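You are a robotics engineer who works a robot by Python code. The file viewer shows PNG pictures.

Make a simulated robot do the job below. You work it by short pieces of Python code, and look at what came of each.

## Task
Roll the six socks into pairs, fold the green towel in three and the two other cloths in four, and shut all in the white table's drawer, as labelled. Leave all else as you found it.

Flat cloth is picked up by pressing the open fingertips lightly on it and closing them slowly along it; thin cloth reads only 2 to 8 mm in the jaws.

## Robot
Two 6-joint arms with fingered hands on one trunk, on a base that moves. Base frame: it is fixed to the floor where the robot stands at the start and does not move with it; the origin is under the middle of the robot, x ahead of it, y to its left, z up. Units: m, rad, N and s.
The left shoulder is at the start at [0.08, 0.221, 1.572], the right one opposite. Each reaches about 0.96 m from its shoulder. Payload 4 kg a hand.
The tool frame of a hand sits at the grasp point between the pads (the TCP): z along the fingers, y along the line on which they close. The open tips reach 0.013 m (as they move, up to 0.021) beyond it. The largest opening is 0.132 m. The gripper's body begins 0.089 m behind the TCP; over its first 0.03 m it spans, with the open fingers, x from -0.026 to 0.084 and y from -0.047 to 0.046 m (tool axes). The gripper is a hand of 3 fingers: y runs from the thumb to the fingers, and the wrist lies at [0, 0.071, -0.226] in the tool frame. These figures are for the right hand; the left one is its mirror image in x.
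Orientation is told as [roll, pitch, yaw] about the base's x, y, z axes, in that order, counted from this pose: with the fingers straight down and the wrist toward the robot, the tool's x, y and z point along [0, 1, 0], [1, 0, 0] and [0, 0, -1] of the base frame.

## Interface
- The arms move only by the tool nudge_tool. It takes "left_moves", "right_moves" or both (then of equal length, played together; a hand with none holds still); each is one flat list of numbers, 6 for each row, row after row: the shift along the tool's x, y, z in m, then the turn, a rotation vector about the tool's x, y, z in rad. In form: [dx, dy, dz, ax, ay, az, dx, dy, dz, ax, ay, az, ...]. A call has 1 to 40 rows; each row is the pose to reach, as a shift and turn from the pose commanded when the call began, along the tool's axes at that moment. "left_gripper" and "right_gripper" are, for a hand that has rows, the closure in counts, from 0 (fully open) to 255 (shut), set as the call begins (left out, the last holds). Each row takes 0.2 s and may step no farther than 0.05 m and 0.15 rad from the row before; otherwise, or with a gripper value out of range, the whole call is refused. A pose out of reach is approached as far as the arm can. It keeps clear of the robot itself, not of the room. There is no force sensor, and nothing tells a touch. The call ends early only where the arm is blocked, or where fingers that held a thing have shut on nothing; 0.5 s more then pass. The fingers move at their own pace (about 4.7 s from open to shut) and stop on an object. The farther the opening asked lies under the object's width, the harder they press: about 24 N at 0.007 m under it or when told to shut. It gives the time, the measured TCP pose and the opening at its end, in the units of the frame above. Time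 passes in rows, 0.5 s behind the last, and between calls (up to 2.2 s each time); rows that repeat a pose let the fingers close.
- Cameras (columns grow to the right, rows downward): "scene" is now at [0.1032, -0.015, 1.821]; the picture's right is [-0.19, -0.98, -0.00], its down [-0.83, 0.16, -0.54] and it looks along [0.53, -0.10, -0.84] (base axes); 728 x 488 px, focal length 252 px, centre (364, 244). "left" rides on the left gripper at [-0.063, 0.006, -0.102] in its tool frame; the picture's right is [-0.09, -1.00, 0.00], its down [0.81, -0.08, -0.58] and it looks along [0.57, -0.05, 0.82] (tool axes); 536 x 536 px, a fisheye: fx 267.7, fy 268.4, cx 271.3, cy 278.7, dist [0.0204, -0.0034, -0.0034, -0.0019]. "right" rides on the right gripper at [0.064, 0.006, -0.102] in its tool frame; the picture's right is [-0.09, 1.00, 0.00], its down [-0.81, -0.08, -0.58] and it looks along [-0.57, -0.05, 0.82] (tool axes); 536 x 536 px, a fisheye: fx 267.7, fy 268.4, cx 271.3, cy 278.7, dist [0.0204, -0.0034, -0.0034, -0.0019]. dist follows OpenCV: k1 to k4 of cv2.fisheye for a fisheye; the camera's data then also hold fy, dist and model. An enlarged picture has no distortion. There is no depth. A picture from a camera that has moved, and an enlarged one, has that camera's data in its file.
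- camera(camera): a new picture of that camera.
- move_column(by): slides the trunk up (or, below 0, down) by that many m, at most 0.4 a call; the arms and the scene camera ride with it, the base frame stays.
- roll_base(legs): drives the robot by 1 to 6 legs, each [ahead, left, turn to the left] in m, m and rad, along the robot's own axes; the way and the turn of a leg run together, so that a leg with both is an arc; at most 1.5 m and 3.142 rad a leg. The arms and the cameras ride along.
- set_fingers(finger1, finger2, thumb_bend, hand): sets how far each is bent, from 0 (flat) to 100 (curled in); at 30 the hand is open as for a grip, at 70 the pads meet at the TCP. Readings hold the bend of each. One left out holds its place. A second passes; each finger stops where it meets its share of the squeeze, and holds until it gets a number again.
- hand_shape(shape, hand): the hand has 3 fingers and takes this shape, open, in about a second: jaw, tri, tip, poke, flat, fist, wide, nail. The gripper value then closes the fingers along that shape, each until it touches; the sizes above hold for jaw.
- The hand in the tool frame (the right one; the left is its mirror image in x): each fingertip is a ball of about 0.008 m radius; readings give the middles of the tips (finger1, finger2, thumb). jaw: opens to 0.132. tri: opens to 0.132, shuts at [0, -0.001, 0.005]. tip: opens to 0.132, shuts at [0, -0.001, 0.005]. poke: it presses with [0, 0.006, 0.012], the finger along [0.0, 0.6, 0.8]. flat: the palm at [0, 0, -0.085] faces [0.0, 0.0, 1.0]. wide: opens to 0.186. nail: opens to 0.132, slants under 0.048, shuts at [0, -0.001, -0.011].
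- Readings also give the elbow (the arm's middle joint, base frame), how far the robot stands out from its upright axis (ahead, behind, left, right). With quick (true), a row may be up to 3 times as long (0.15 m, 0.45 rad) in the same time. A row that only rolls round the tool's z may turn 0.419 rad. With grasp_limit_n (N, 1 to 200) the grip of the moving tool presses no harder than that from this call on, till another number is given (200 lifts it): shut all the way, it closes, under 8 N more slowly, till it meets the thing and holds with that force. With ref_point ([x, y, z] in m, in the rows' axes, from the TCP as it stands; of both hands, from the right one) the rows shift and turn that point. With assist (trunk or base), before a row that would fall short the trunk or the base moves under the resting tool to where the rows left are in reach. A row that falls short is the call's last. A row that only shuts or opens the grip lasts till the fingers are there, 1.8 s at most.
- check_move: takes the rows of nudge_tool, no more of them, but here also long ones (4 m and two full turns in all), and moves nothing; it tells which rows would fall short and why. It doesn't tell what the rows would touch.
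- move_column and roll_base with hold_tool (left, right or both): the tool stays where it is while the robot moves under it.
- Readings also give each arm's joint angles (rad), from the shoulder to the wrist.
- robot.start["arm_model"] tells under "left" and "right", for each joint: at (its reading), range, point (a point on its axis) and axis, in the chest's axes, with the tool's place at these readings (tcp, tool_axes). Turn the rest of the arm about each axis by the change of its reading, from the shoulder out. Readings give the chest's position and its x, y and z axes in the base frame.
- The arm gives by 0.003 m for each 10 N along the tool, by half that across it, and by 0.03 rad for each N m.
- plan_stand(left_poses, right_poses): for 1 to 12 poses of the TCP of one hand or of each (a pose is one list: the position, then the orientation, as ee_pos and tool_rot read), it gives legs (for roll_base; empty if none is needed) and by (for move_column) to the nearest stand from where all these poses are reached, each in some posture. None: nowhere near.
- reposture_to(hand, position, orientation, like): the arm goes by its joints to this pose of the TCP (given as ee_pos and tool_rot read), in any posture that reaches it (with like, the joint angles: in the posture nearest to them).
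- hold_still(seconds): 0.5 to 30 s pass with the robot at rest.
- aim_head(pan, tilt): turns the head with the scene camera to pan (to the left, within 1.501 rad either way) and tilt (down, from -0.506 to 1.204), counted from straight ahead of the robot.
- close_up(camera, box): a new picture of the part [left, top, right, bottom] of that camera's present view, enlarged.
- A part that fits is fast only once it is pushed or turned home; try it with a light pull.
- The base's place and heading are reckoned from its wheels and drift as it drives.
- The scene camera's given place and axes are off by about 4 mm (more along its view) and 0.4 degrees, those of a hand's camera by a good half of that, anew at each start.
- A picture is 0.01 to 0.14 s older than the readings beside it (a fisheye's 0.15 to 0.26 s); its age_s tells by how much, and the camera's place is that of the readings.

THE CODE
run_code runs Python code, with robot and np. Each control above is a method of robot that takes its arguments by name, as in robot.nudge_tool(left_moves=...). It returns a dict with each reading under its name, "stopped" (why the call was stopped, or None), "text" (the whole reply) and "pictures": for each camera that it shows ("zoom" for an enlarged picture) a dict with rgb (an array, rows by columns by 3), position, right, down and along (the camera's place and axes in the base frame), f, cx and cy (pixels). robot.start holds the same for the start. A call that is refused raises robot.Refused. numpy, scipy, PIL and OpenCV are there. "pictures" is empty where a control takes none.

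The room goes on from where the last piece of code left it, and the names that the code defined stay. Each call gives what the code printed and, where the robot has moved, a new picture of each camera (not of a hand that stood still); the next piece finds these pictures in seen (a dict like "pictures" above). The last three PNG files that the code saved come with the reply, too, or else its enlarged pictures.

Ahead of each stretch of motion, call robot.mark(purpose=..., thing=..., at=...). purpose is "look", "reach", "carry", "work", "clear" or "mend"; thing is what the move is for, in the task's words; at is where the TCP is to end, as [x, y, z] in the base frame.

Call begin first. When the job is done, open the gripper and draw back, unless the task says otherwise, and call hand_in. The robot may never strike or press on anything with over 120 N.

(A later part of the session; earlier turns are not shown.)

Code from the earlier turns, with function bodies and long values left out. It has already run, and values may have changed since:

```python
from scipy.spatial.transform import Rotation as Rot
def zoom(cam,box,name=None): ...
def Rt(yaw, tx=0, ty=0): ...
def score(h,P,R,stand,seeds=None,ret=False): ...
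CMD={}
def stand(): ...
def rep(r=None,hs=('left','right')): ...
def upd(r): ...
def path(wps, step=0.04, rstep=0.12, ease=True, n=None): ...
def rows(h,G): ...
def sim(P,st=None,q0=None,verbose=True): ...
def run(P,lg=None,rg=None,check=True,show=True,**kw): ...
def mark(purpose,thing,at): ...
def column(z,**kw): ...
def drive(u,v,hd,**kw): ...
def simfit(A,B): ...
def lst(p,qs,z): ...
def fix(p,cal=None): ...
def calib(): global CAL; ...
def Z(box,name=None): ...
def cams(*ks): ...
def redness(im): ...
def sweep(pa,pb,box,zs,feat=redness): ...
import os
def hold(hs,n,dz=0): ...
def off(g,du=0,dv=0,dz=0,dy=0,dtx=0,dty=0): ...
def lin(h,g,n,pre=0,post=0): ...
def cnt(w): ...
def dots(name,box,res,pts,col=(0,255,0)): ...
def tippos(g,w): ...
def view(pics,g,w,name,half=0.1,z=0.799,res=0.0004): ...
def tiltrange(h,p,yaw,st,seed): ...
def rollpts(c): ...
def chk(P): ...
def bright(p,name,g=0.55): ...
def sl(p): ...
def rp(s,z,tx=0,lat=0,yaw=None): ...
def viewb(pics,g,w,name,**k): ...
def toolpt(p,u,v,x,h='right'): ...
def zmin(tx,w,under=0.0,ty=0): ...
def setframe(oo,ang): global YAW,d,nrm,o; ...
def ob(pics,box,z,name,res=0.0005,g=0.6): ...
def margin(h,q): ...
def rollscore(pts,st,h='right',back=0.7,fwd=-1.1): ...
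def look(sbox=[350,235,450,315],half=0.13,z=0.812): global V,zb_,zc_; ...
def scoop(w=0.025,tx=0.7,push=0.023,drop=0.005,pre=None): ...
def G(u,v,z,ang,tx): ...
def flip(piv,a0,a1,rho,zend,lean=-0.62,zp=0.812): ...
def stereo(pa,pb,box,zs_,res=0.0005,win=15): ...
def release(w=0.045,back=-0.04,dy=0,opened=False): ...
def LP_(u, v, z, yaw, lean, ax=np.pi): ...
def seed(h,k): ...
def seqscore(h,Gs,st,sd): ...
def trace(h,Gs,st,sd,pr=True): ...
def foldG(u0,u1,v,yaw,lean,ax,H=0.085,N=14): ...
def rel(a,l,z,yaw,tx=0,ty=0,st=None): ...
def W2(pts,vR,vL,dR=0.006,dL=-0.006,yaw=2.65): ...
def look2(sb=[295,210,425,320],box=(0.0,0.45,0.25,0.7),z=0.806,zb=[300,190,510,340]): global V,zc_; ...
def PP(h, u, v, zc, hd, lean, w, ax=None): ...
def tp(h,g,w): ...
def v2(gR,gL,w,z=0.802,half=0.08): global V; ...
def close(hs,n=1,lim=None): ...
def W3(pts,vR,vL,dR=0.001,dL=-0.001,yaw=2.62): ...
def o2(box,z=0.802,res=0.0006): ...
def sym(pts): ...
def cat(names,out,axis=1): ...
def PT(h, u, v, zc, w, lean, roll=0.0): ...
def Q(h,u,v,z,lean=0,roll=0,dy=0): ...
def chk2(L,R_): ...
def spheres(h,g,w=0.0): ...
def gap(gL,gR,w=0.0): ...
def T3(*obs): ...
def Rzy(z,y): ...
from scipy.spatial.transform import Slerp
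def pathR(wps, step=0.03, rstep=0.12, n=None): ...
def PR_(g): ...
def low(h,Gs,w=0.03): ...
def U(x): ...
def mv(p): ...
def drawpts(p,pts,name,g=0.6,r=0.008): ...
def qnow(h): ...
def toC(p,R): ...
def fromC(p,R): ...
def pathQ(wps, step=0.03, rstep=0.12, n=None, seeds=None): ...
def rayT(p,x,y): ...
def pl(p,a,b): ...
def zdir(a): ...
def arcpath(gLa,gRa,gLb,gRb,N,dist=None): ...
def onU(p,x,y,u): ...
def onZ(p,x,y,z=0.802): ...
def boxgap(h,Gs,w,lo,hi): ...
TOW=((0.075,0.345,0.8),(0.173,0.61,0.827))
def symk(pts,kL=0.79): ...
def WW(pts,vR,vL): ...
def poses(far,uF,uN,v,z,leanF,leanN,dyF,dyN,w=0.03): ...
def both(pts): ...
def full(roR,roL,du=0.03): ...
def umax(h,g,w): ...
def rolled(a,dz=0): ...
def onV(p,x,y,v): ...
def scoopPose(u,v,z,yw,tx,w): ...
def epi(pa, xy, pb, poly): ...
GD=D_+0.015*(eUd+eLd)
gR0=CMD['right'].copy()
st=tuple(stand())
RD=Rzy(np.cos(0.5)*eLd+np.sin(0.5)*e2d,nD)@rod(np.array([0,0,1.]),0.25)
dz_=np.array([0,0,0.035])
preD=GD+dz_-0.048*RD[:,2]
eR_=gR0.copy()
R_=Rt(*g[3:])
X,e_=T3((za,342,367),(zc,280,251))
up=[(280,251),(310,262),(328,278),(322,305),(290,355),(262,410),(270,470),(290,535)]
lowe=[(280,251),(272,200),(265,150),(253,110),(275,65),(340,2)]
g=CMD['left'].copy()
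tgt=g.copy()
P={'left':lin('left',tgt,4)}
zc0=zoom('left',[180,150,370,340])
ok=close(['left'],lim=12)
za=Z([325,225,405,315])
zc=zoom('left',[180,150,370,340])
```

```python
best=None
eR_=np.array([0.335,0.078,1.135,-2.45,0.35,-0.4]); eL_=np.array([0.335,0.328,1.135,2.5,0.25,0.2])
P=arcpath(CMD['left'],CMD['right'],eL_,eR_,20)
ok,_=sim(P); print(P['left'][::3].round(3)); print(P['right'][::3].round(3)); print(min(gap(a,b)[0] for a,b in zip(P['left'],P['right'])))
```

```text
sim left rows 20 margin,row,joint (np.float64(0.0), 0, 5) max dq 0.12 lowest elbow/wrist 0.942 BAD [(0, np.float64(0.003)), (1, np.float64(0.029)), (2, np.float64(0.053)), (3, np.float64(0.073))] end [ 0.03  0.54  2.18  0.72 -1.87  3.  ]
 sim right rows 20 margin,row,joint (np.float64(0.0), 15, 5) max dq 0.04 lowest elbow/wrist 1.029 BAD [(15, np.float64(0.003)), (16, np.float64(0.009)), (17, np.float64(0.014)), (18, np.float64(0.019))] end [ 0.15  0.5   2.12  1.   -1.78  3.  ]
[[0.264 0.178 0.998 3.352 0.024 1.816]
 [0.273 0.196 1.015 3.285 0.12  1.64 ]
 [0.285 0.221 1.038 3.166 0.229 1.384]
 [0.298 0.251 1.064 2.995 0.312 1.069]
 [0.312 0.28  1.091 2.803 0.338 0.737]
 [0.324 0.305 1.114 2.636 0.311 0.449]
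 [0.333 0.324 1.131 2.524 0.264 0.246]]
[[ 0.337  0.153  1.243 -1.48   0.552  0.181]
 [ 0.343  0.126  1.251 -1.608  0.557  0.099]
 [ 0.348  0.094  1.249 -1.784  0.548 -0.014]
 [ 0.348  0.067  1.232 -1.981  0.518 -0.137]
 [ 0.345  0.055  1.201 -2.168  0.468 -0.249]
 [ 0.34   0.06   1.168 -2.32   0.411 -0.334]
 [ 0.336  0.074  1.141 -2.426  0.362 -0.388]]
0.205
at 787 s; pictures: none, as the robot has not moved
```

```python
eR_=np.array([0.345,0.078,1.125,-2.3,0.4,-0.25]); eL_=np.array([0.345,0.328,1.125,2.42,0.25,0.05])
print(score('right',eR_[:3],Rt(*eR_[3:]),st,[qnow('right')],True),score('left',eL_[:3],Rt(*eL_[3:]),st,[qnow('left')],True))
P=arcpath(CMD['left'],CMD['right'],eL_,eR_,22)
# orientation from a joint-space blend, positions from the arc
PQ=pathQ({'left':[PR_(eL_)],'right':[PR_(eR_)]},n=22)
for h in P: P[h][:,3:]=PQ[h][:,3:]
ok,_=sim(P); print(P['left'][::3].round(3)); print(min(gap(a,b)[0] for a,b in zip(P['left'],P['right'])))
for h in P:
    Rs=Rot.from_matrix([Rt(*g[3:]) for g in np.vstack([CMD[h],P[h]])]); print((Rs[:-1].inv()*Rs[1:]).magnitude().max())
```

```text
(np.float64(0.11751499777012286), array([ 0.1355,  0.4915,  2.0957,  1.0034, -1.7546,  2.8845])) (np.float64(0.11848320702562809), array([-0.0212,  0.5221,  2.1717,  0.6279, -1.8484,  2.8835]))
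 sim left rows 22 margin,row,joint (np.float64(0.08), 0, 5) max dq 0.11 lowest elbow/wrist 0.935  [] end [-0.02  0.52  2.19  0.63 -1.86  2.89]
 sim right rows 22 margin,row,joint (np.float64(0.11), 21, 5) max dq 0.04 lowest elbow/wrist 1.026  [] end [ 0.14  0.48  2.12  1.01 -1.76  2.89]
[[0.264 0.177 0.997 3.339 0.052 1.838]
 [0.273 0.193 1.011 3.197 0.296 1.706]
 [0.285 0.216 1.03  3.009 0.494 1.486]
 [0.299 0.242 1.052 2.769 0.61  1.17 ]
 [0.313 0.269 1.075 2.525 0.614 0.803]
 [0.326 0.294 1.096 2.369 0.515 0.467]
 [0.337 0.314 1.113 2.35  0.363 0.202]
 [0.345 0.328 1.125 2.42  0.25  0.05 ]]
0.193
0.10055378570917071
0.0413309700369438
at 787 s; pictures: none, as the robot has not moved
```

```python
if chk(P):
    mark('work','orange cloth',eR_); run(P)
    za=Z([285,195,435,320]); bright(za,'a.png',0.7)
    zb=zoom('right',[150,100,390,340]); bright(zb,'b.png',0.6); zc=zoom('left',[146,100,386,340]); bright(zc,'c.png',0.8)
```

```text
l [0.345  0.3283 1.1242 2.4147 0.255  0.049 ] err [ 0.      0.0003 -0.0008] w 0.0 tipz [1.1198 1.1181 1.1225] bend [72.0, 72.0, 70.0] q [-0.01  0.51  2.2   0.64 -1.86  2.89]
r [ 0.3451  0.0777  1.1247 -2.2993  0.401  -0.25  ] err [ 0.0001 -0.0003 -0.0003] w 0.0 tipz [1.1144 1.1207 1.1227] bend [71.0, 71.0, 70.0] q [ 0.14  0.48  2.13  1.01 -1.76  2.9 ]
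t 792.3 stand [-0.215  0.194  0.022  1.339]
at 794 s; pictures: scene, right, left, a.png, b.png, c.png
```

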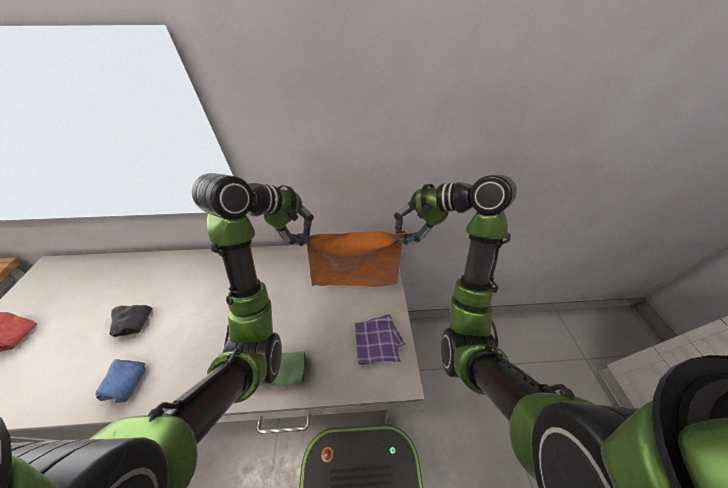

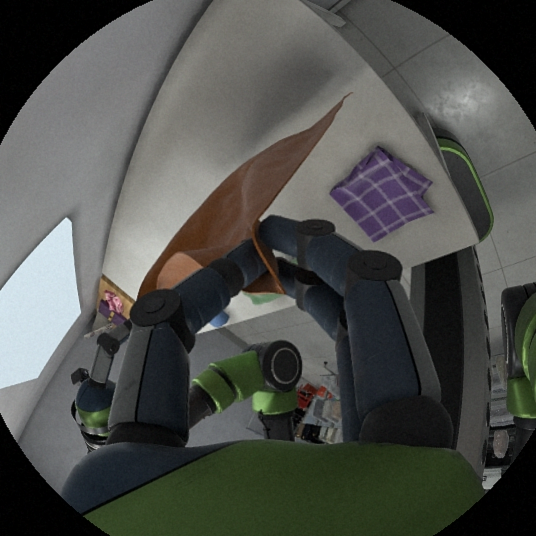

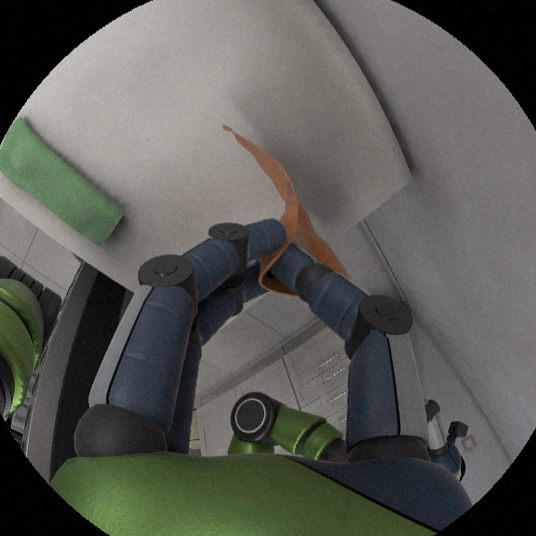

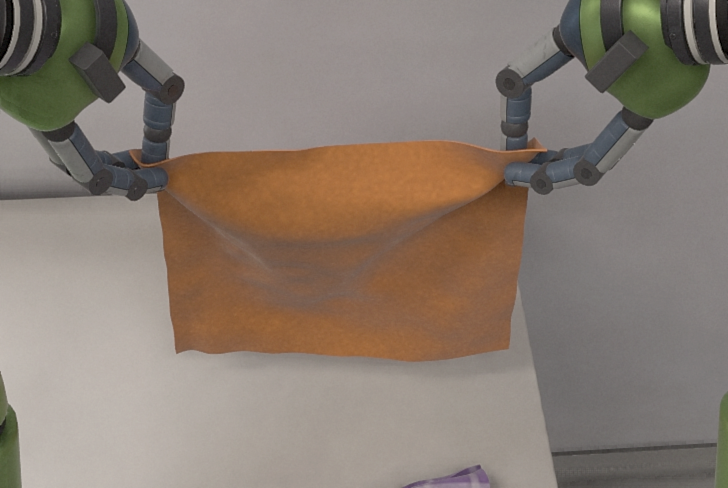

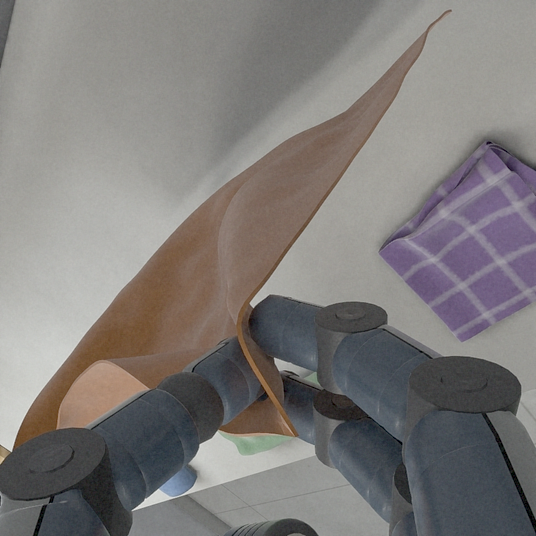

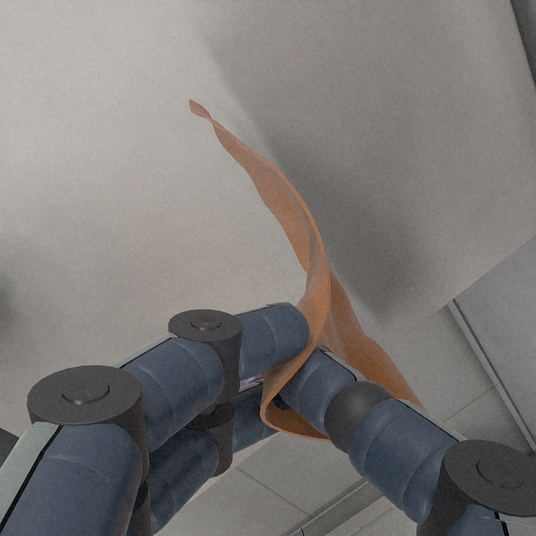

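```python
BR=T3((za,510,349),(zb,450,11)); BL=T3((za,176,353),(zc,190,100)); TR_=T3((za,547,150),(zb,295,435)); TL=T3((za,131,150),(zc,264,422))
for nm,X in(('BR',BR),('BL',BL),('TR',TR_),('TL',TL)): print(nm,X)
print(np.linalg.norm(BR[0]-BL[0]),np.linalg.norm(TR_[0]-TL[0]),np.linalg.norm(TR_[0]-BR[0]),np.linalg.norm(TL[0]-BL[0]))
for h,X in(('right',TR_),('left',TL)): print(h,(Rt(*CMD[h][3:]).T@(X[0]-CMD[h][:3])).round(4))
```

```text
BR (array([0.3614, 0.0599, 0.8538]), array([0.0027, 0.0027]))
BL (array([0.3698, 0.3505, 0.8441]), array([0.0017, 0.0017]))
TR (array([0.3357, 0.0684, 1.1368]), array([0.0029, 0.0029]))
TL (array([0.3383, 0.3331, 1.1376]), array([0.0003, 0.0003]))
0.2908831552359125 0.26471397771934896 0.2842916460256967 0.29569792018206686
right [-0.0045  0.0077 -0.0154]
left [ 0.0013  0.005  -0.0142]
at 794 s; pictures: none, as the robot has not moved
```

```python
vR_,vL_=0.073,0.333
pts=[(0.30,1.103,0.0),(0.285,1.08,0.1),(0.32,1.053,0.25),(0.365,1.024,0.4),(0.408,0.996,0.55),(0.45,0.968,0.7),(0.485,0.943,0.85),(0.512,0.925,1.0)]
wp={'right':[np.array([u,vR_,z,-2.27-0.18*s_,0.4-0.22*s_,-0.2-0.1*s_]) for u,z,s_ in pts],'left':[np.array([u,vL_,z,2.38+0.2*s_,0.25-0.17*s_,0.03+0.07*s_]) for u,z,s_ in pts]}
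P=path(wp,step=0.018); ok,_=sim(P); print([max(umax(h,g,0) for g in P[h]) for h in P])
if ok and chk(P):
    mark('work','orange cloth',wp['right'][-1]); run(P)
    za=Z([295,225,425,325]); bright(za,'a.png',0.7); ob(za,(0.24,0.58,0.0,0.4),0.802,'o.png',0.0006,0.7)
    V=cams(); o2((0.22,0.52,0.0,0.4),0.802,0.0007)
```

```text
sim right rows 21 margin,row,joint (np.float64(0.11), 0, 5) max dq 0.10 lowest elbow/wrist 0.989  [] end [ 0.06  0.66  1.19  0.77 -1.34  2.52]
 sim left rows 21 margin,row,joint (np.float64(0.12), 0, 5) max dq 0.09 lowest elbow/wrist 0.994  [] end [-0.05  0.63  1.3   0.45 -1.28  2.66]
[0.581, 0.563]
r [ 0.512   0.0731  0.925  -2.4533  0.178  -0.305 ] err [-0.      0.0001  0.    ] w 0.0 tipz [0.9148 0.9221 0.9212] bend [71.0, 71.0, 70.0] q [ 0.06  0.65  1.22  0.77 -1.34  2.53]
l [0.5125 0.3332 0.9248 2.5767 0.08   0.101 ] err [ 0.0005  0.0002 -0.0002] w 0.0 tipz [0.9197 0.9196 0.9216] bend [72.0, 72.0, 70.0] q [-0.05  0.63  1.31  0.46 -1.29  2.66]
t 798.4 stand [-0.215  0.194  0.022  1.339]
at 799 s; pictures: scene, right, left, a.png, o.png, h.png
```

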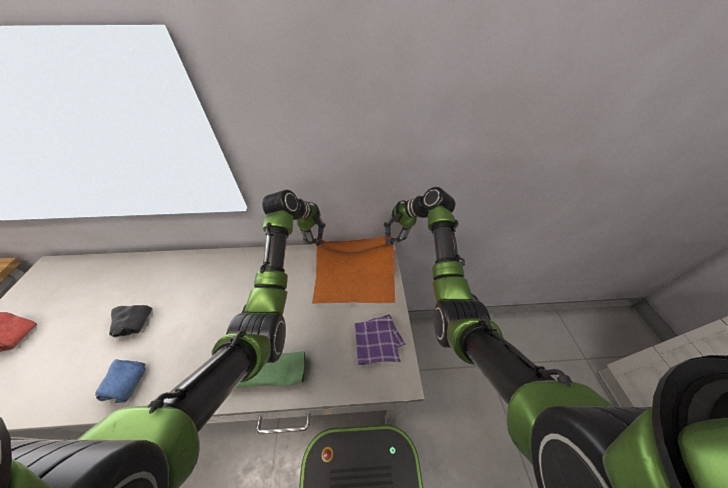

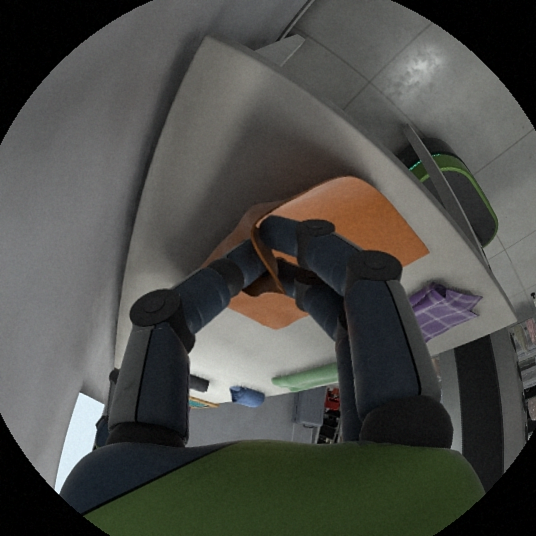

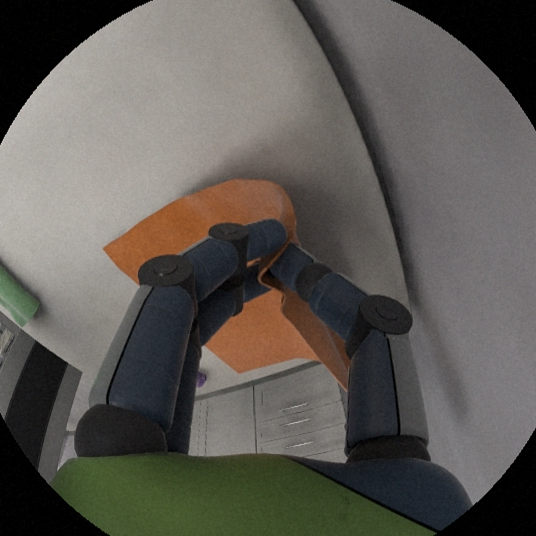

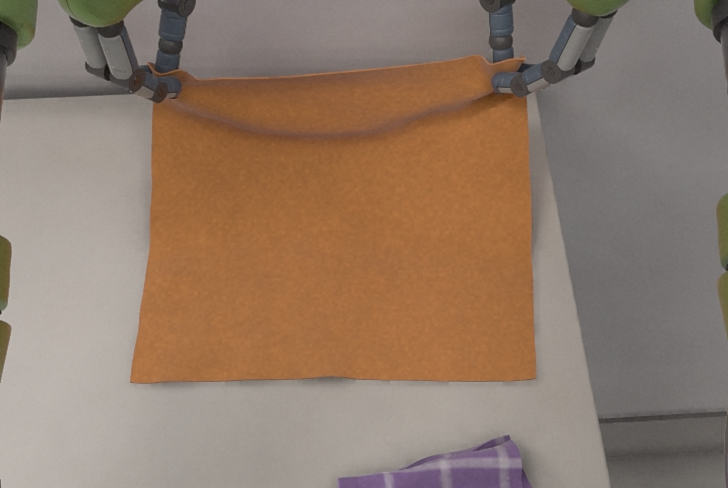

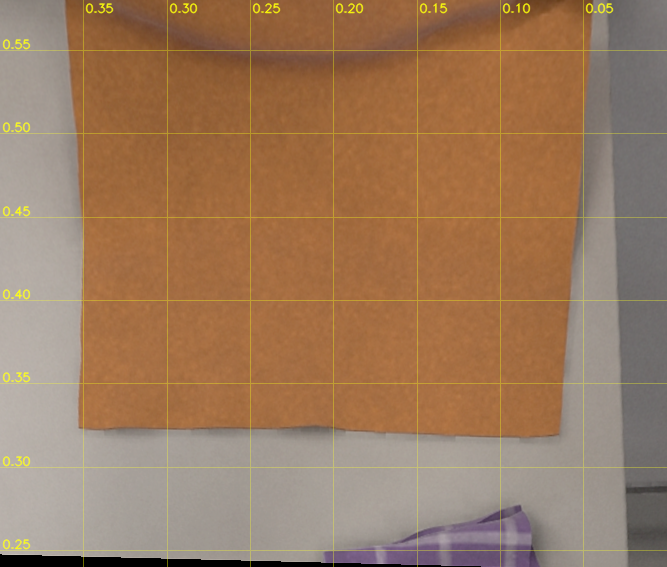

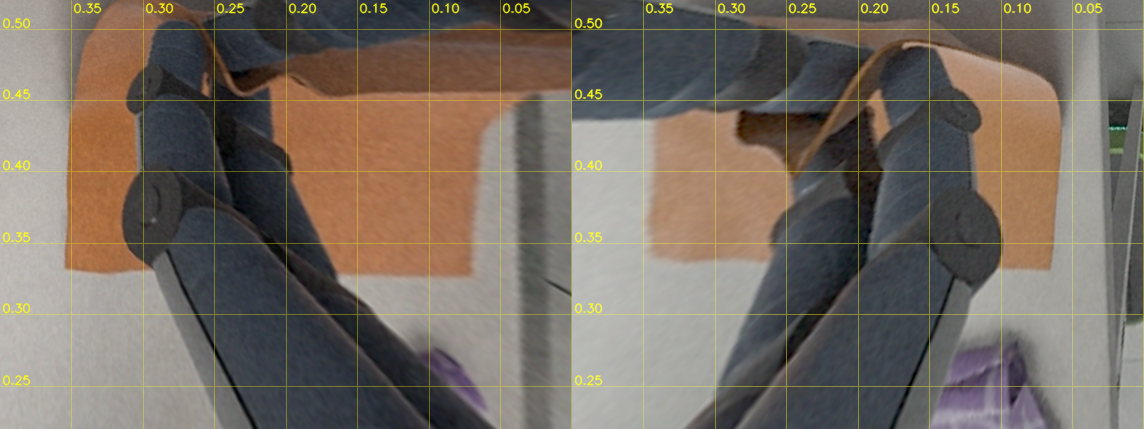

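```python
arc=[(0.474,0.933,0.2,0.2),(0.420,0.920,0.36,0.45),(0.379,0.889,0.56,0.7),(0.359,0.853,0.7,0.9),(0.352,0.8255,0.76,1.0)]
wp={'right':[np.array([u-0.002*s_,0.072+0.005*s_,z,-2.45+0.07*s_,tx+0.05*(1-s_),-0.3+0.22*s_]) for u,z,tx,s_ in arc],'left':[np.array([u,0.336+0.007*s_,z,2.58+0.04*s_,tx,0.1*(1-s_)]) for u,z,tx,s_ in arc]}
P=path(wp,step=0.015); ok,_=sim(P); print(low('left',P['left'],0),low('right',P['right'],0))
if ok and chk(P):
    mark('work','orange cloth',wp['right'][-1]); run(P)
    za=Z([295,245,425,335]); bright(za,'a.png',0.7); ob(za,(0.26,0.54,0.0,0.4),0.804,'o.png',0.0006,0.7)
    b=zoom('right',[100,70,420,390]); bright(b,'b.png',0.6); c=zoom('left',[116,70,436,390]); bright(c,'c.png',0.8); cat(['c.png','b.png'],'h.png'); os.remove('b.png'); os.remove('c.png')
```

```text
sim right rows 16 margin,row,joint (np.float64(0.33), 15, 1) max dq 0.10 lowest elbow/wrist 0.941  [] end [ 0.18 -0.1   1.72  1.41 -0.99  1.76]
 sim left rows 16 margin,row,joint (np.float64(0.24), 15, 1) max dq 0.13 lowest elbow/wrist 0.942  [] end [ 0.07 -0.19  1.8   1.32 -0.63  1.8 ]
0.807 0.806
r [ 0.3499  0.0775  0.8249 -2.3833  0.757  -0.082 ] err [-0.0001  0.0005 -0.0006] w 0.0 tipz [0.8161 0.8186 0.8261] bend [71.0, 71.0, 70.0] q [ 0.18 -0.1   1.72  1.4  -0.99  1.76]
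l [0.352  0.3432 0.8249 2.6207 0.763  0.002 ] err [-0.      0.0002 -0.0006] w 0.0 tipz [0.8218 0.8188 0.8276] bend [72.0, 72.0, 70.0] q [ 0.08 -0.19  1.8   1.33 -0.64  1.79]
t 802.3 stand [-0.215  0.194  0.022  1.339]
at 802 s; pictures: scene, right, left, a.png, o.png, h.png
```

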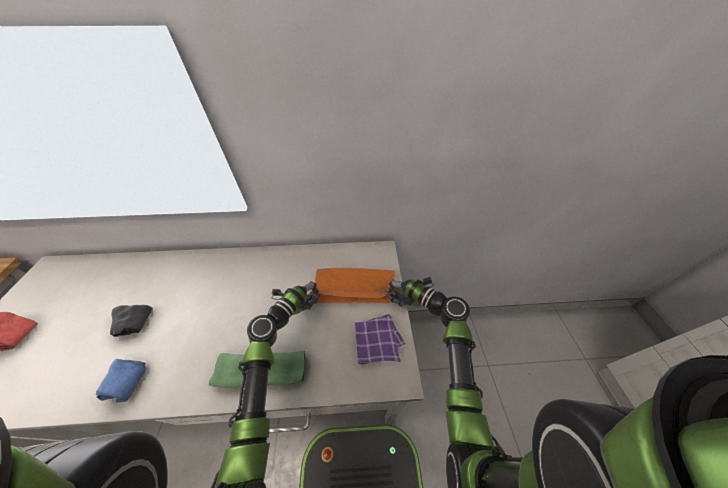

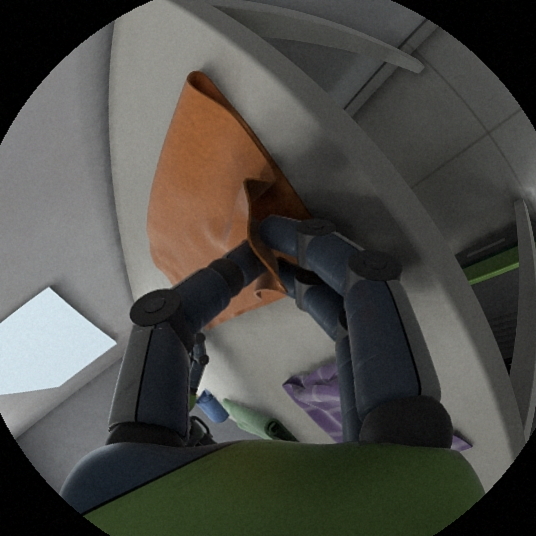

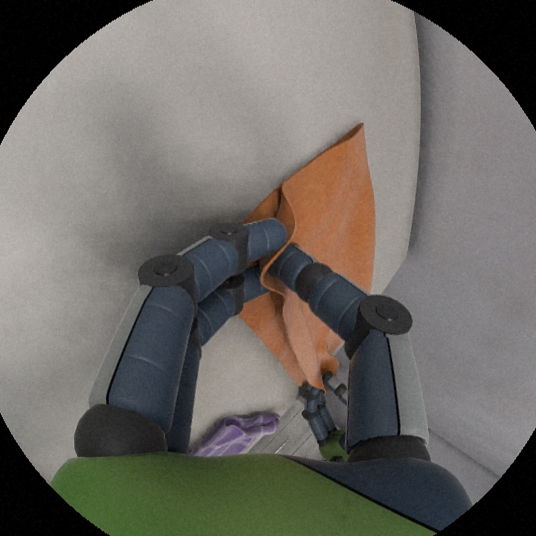

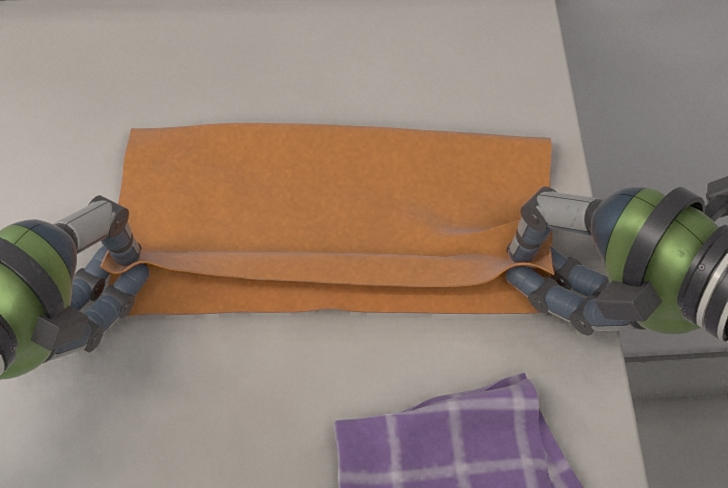

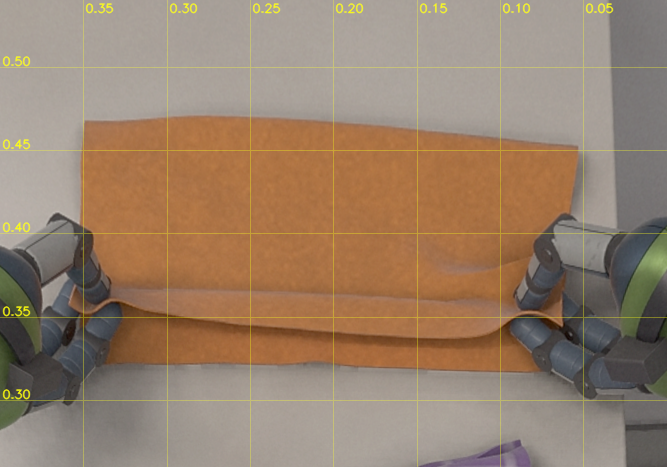

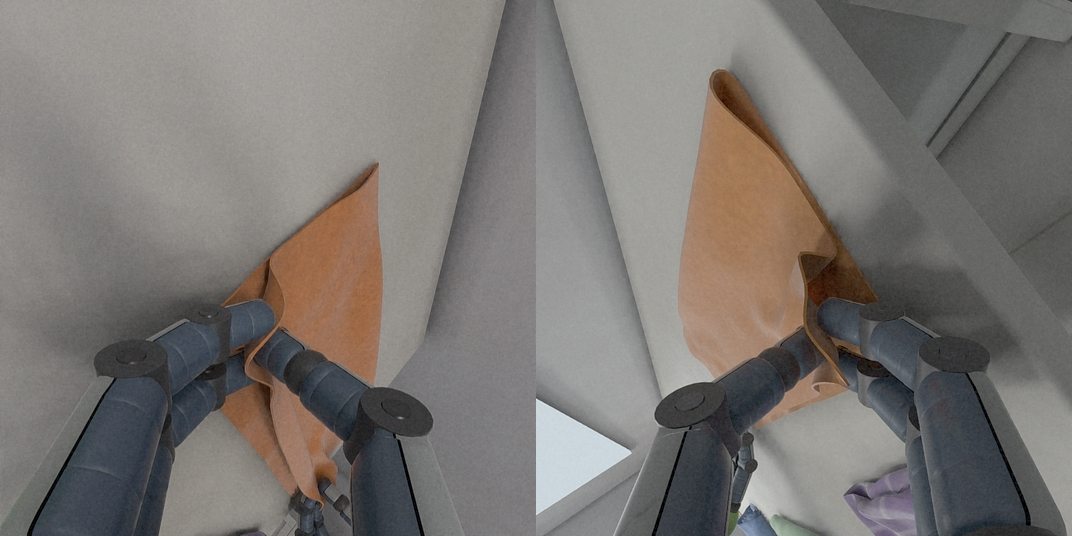

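```python
cR,cL=CMD['right'].copy(),CMD['left'].copy()
def sym2(pts):
    w_=sym(pts)
    for g,p in zip(w_['right'],pts): g[5]=cR[5]*p[3]/0.76
    return w_
mark('clear','orange cloth',off(cR,-0.015,-0.02,0.075))
P=path(sym2([(-0.008,0.001,0.829,0.7)]),n=3); run(P,lg=cnt(0.024),rg=cnt(0.024),show=False)
P=path(sym2([(-0.021,0.003,0.829,0.45),(-0.038,0.005,0.831,0.25),(-0.041,0.008,0.862,0.2),(-0.015,0.01,0.905,0.2)]),step=0.015); run(P)
za=Z([295,245,425,335]); ob(za,(0.26,0.54,0.0,0.4),0.804,'o.png',0.0006,0.7)
V=cams(); o2((0.24,0.52,0.0,0.4),0.804,0.0007)
```

```text
r [ 0.3345  0.0667  0.9046 -2.3833  0.199  -0.021 ] err [-0.0005 -0.0003 -0.0004] w 0.026 tipz [0.8953 0.8961 0.9045] bend [63.0, 63.0, 62.0] q [-0.    0.08  2.04  0.57 -1.4   2.53]
l [ 0.337   0.3538  0.9043  2.6187  0.199  -0.002 ] err [-0.      0.0008 -0.0007] w 0.0253 tipz [0.8955 0.8946 0.904 ] bend [63.0, 63.0, 62.0] q [-0.04  0.06  2.06  0.4  -1.31  2.7 ]
t 806.2 stand [-0.215  0.194  0.022  1.339]
at 806 s; pictures: scene, right, left, o.png, h.png
```

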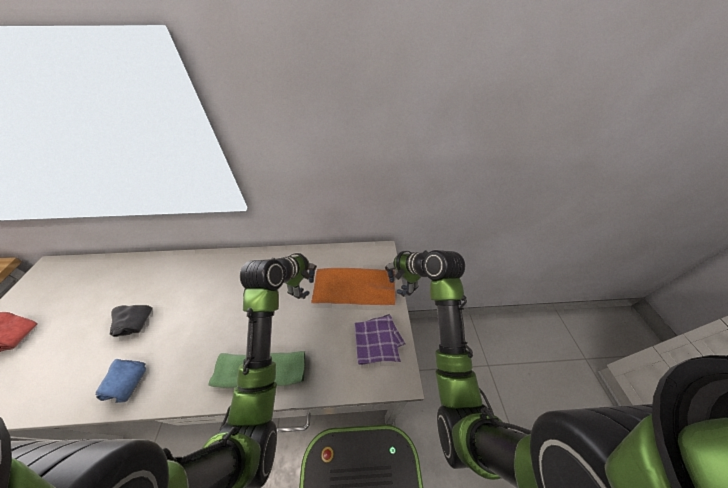

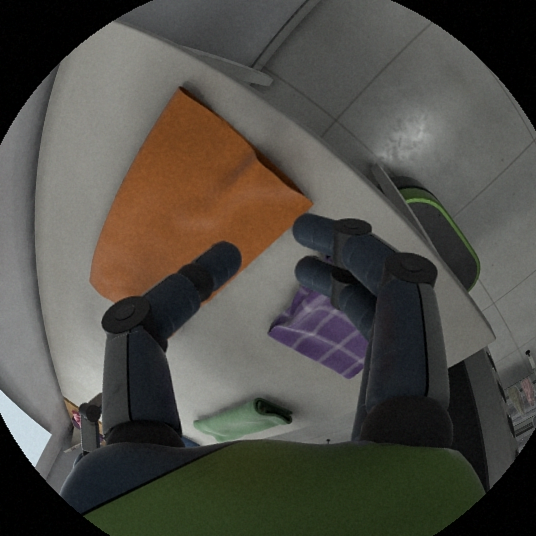

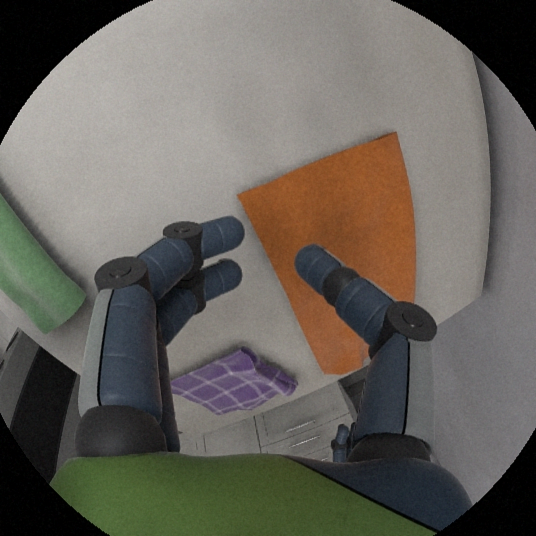

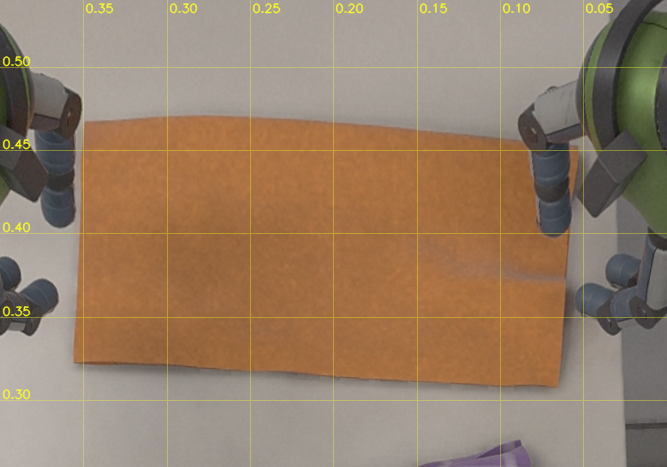

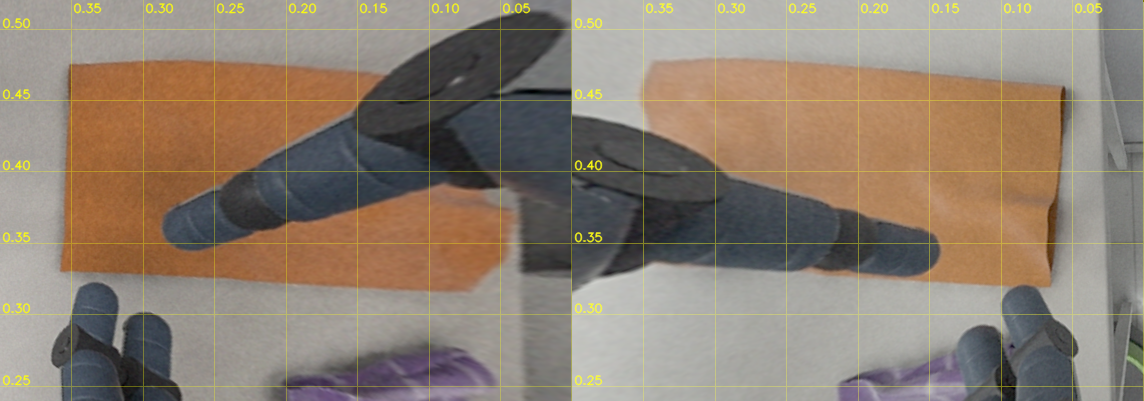

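```python
st=tuple(stand()); wN=0.046
for dyF in(0.1,-0.05,-0.2,-0.35):
    row=[]
    for dyN in(0.3,0.45,0.6,0.75):
        for le in(0,0.1):
            gR=Q('right',0.454,0.2045,0.8148,0,0,dyF); gL=Q('left',0.345,0.2103,0.8148,le,0,dyN); row.append(gap(gL,gR,wN)[0])
    print(dyF,row,round(float(score('right',gR[:3],Rt(*gR[3:]),st,[qnow('right')])),2))
for dyN in(0.45,0.6,0.75):
    gL=Q('left',0.345,0.2103,0.8148,0,0,dyN); print(dyN,tp('left',gL,wN).round(4).tolist(),round(float(score('left',gL[:3],Rt(*gL[3:]),st,[qnow('left')])),2))
```

```text
0.1 [-0.009, 0.004, 0.0, 0.012, 0.011, 0.022, 0.011, 0.022] 0.54
-0.05 [-0.006, 0.003, 0.003, 0.013, 0.014, 0.023, 0.011, 0.022] 0.61
-0.2 [-0.004, -0.002, 0.006, 0.009, 0.015, 0.019, 0.013, 0.024] 0.69
-0.35 [-0.01, -0.007, 0.001, 0.005, 0.011, 0.015, 0.017, 0.024] 0.76
0.45 [[0.3423, 0.2434, 0.8098], [0.3207, 0.233, 0.8098], [0.3585, 0.1824, 0.8098]] 0.67
0.6 [[0.3374, 0.2427, 0.8098], [0.3176, 0.2291, 0.8098], [0.3625, 0.1847, 0.8098]] 0.52
0.75 [[0.3326, 0.2412, 0.8098], [0.3151, 0.2248, 0.8098], [0.3661, 0.1876, 0.8098]] 0.35
at 806 s; pictures: none, as the robot has not moved
```

```python
gR=Q('right',0.456,0.2045,0.8147,0,0,-0.1); gL=Q('left',0.348,0.2103,0.8147,0,0,0.58); gR[4]=-0.02; gL[4]=-0.02
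wR=0.042
print(gap(gL,gR,wN),umax('right',gR,wR))
wp={'right':[PR_(off(gR,-0.02,-0.05,0.065,dy=-0.2)),PR_(off(gR,dz=0.018)),PR_(gR)],'left':[PR_(off(gL,-0.008,0.06,0.065,dy=0.15)),PR_(off(gL,dz=0.018)),PR_(gL)]}
P=pathR(wp,step=0.02); ok,_=sim(P); gs=[gap(a,b,wN)[0] for a,b in zip(P['left'],P['right'])]; print(gs)
if ok and min(gs)>0.008 and chk(P):
    mark('reach','orange cloth',gR); run(P,lg=cnt(wN),rg=cnt(wR))
    za=Z([295,245,425,335]); bright(za,'a.png',0.7)
    b=zoom('right',[130,130,410,410]); bright(b,'b.png',0.6); c=zoom('left',[126,110,406,390]); bright(c,'c.png',0.8); cat(['c.png','b.png'],'h.png'); os.remove('b.png'); os.remove('c.png')
```

```text
(0.009, (5, 0)) 0.549
 sim right rows 14 margin,row,joint (np.float64(0.48), 7, 4) max dq 0.09 lowest elbow/wrist 0.973  [] end [-0.25  0.65  0.98  0.64 -1.38  1.9 ]
 sim left rows 14 margin,row,joint (np.float64(0.31), 0, 5) max dq 0.05 lowest elbow/wrist 0.969  [] end [-0.35  0.26  1.58  0.41 -1.3   2.48]
[0.192, 0.166, 0.141, 0.118, 0.096, 0.077, 0.062, 0.052, 0.031, 0.014, 0.01, 0.011, 0.009, 0.009]
r [ 0.4563  0.2052  0.8158 -1.6673 -0.021  -0.002 ] err [0.0003 0.0007 0.0011] w 0.0428 tipz [0.8112 0.8117 0.8108] bend [58.0, 57.0, 57.0] q [-0.26  0.64  0.99  0.63 -1.39  1.91]
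l [ 0.3479  0.2101  0.8156  2.1477 -0.017   0.    ] err [-0.0001 -0.0002  0.0009] w 0.0465 tipz [0.8112 0.8116 0.8108] bend [56.0, 56.0, 56.0] q [-0.35  0.26  1.59  0.42 -1.3   2.48]
t 809.6 stand [-0.215  0.194  0.022  1.339]
at 810 s; pictures: scene, right, left, a.png, h.png
```

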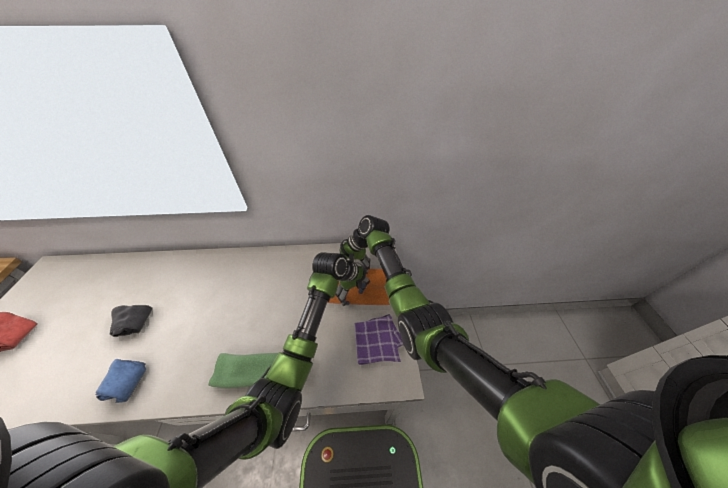

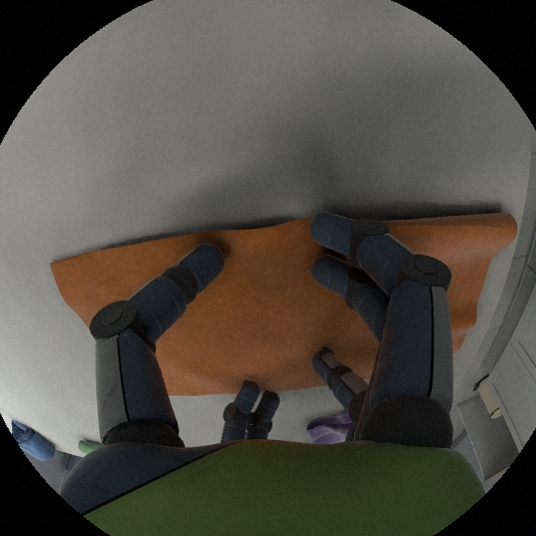

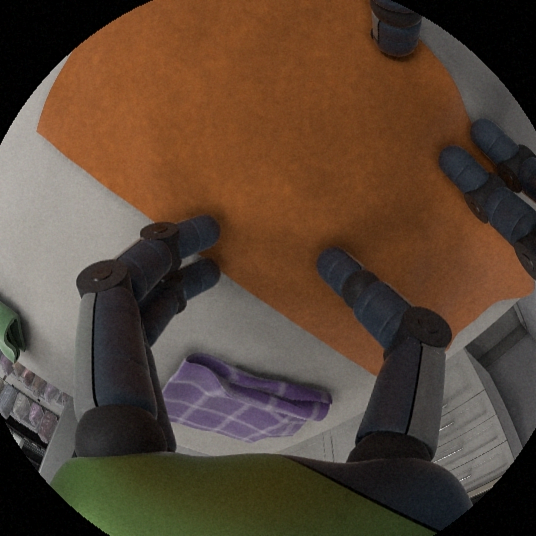

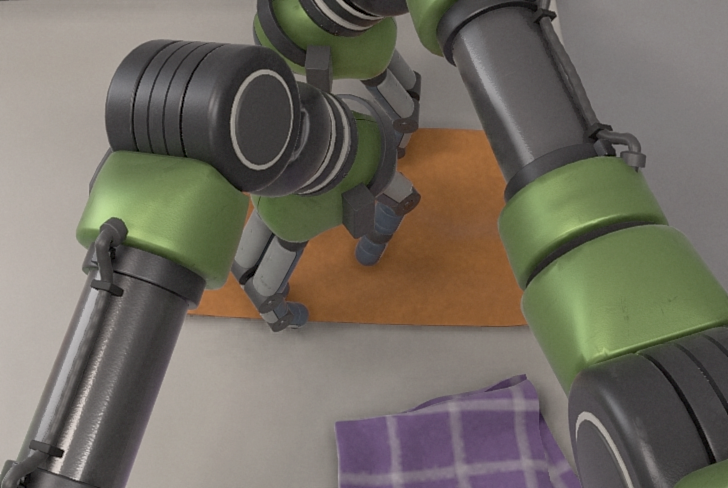

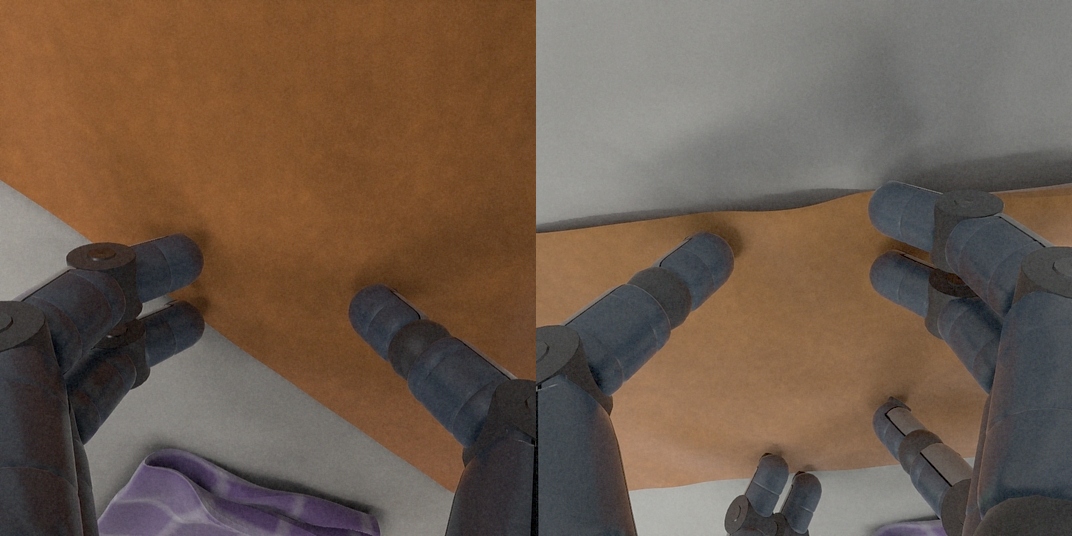

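```python
for h in('left','right'): CMD[h]=CMD[h].copy()
mark('work','orange cloth',gR)
run({h:np.array([off(CMD[h],dz=-0.0006)]*12) for h in('left','right')},lg=255,rg=255,grasp_limit_n=7)
za=Z([315,260,405,325]); bright(za,'a.png',0.7)
b=zoom('right',[130,130,410,410]); bright(b,'b.png',0.6); c=zoom('left',[126,110,406,390]); bright(c,'c.png',0.8); cat(['c.png','b.png'],'h.png'); os.remove('b.png'); os.remove('c.png')
```

```text
l [ 0.3488  0.2104  0.8156  2.1497 -0.016  -0.004 ] err [0.0008 0.0001 0.0015] w 0.0 tipz [0.8104 0.8107 0.8112] bend [72.0, 72.0, 67.0] q [-0.35  0.26  1.59  0.41 -1.3   2.48]
r [ 0.4554  0.205   0.8163 -1.6673 -0.019  -0.004 ] err [-0.0006  0.0005  0.0022] w 0.0 tipz [0.8107 0.8105 0.8122] bend [71.0, 70.0, 69.0] q [-0.26  0.64  0.99  0.64 -1.39  1.91]
t 814.8 stand [-0.215  0.194  0.022  1.339]
at 815 s; pictures: scene, right, left, a.png, h.png
```

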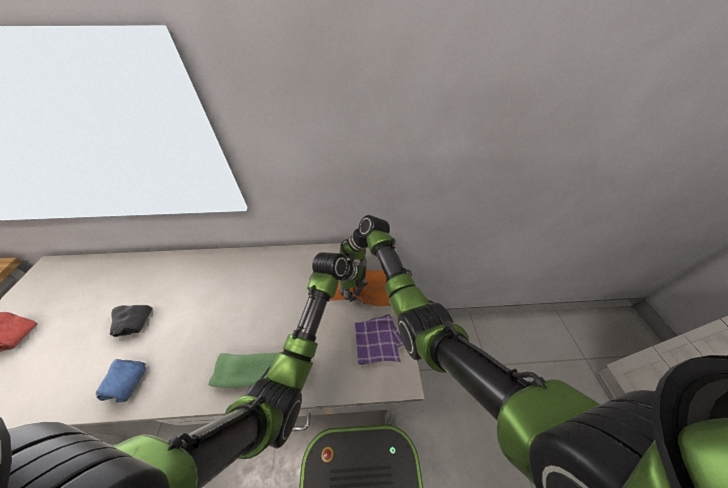

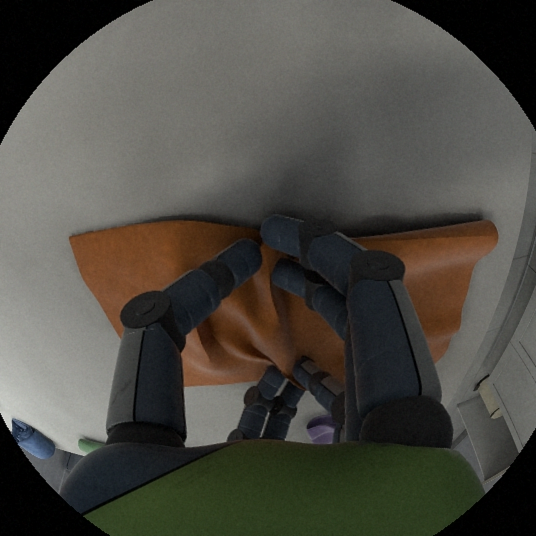

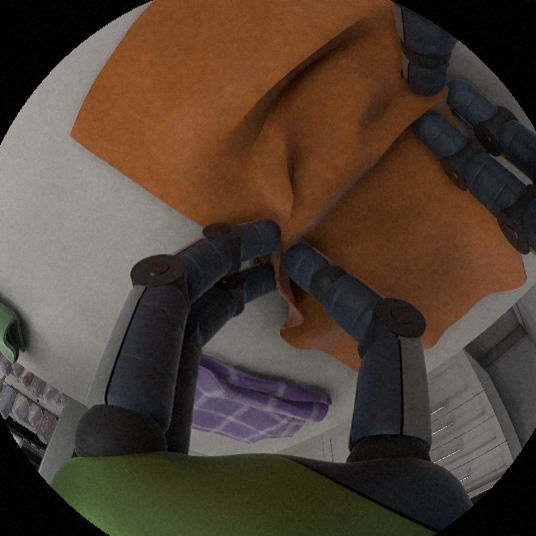

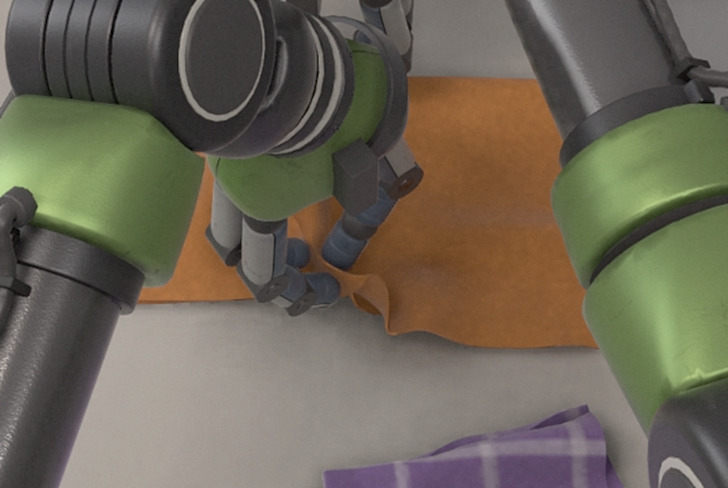

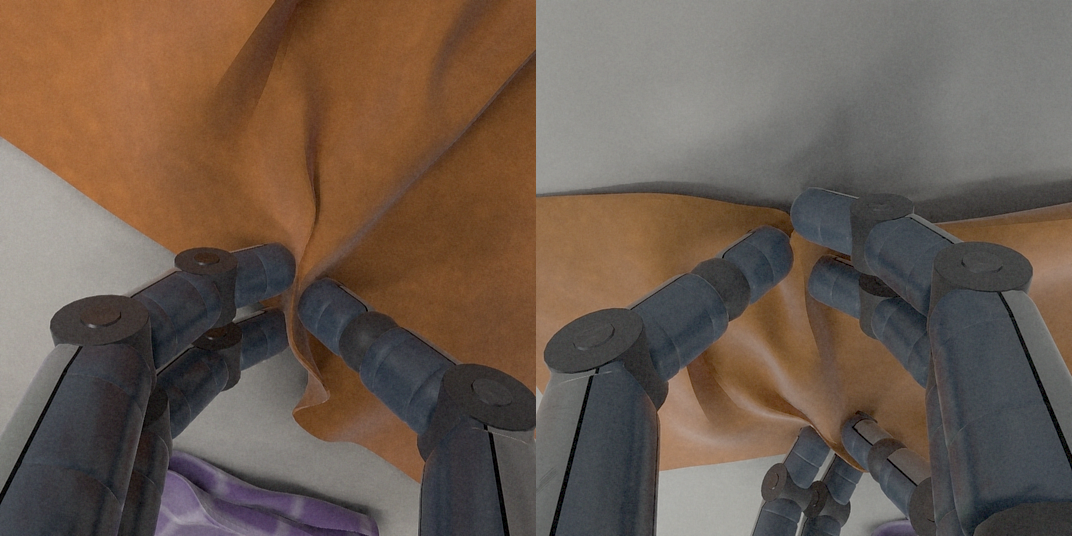

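```python
wp={h:[off(CMD[h],dz=0.004),off(CMD[h],dz=0.06),off(CMD[h],dv=-0.01,dz=0.148)] for h in('left','right')}
P=path(wp,step=0.016); run(P,grasp_limit_n=12)
za=Z([315,235,405,325]); bright(za,'a.png',0.7)
b=zoom('right',[130,110,410,390]); bright(b,'b.png',0.6); c=zoom('left',[176,40,476,340]); bright(c,'c.png',0.8); cat(['c.png','b.png'],'h.png'); os.remove('b.png'); os.remove('c.png')
```

```text
l [ 0.3482  0.2011  0.9615  2.1497 -0.019   0.    ] err [ 0.0002  0.0008 -0.0006] w 0.0 tipz [0.9569 0.9566 0.957 ] bend [72.0, 72.0, 67.0] q [-0.37  0.4   1.84  0.39 -1.66  2.64]
r [ 0.4555  0.1947  0.9614 -1.6673 -0.019  -0.002 ] err [-0.0005  0.0002 -0.0007] w 0.0 tipz [0.9567 0.9557 0.9571] bend [71.0, 71.0, 69.0] q [-0.24  0.7   1.33  0.64 -1.71  2.12]
t 817.6 stand [-0.215  0.194  0.022  1.339]
at 819 s; pictures: scene, right, left, a.png, h.png
```

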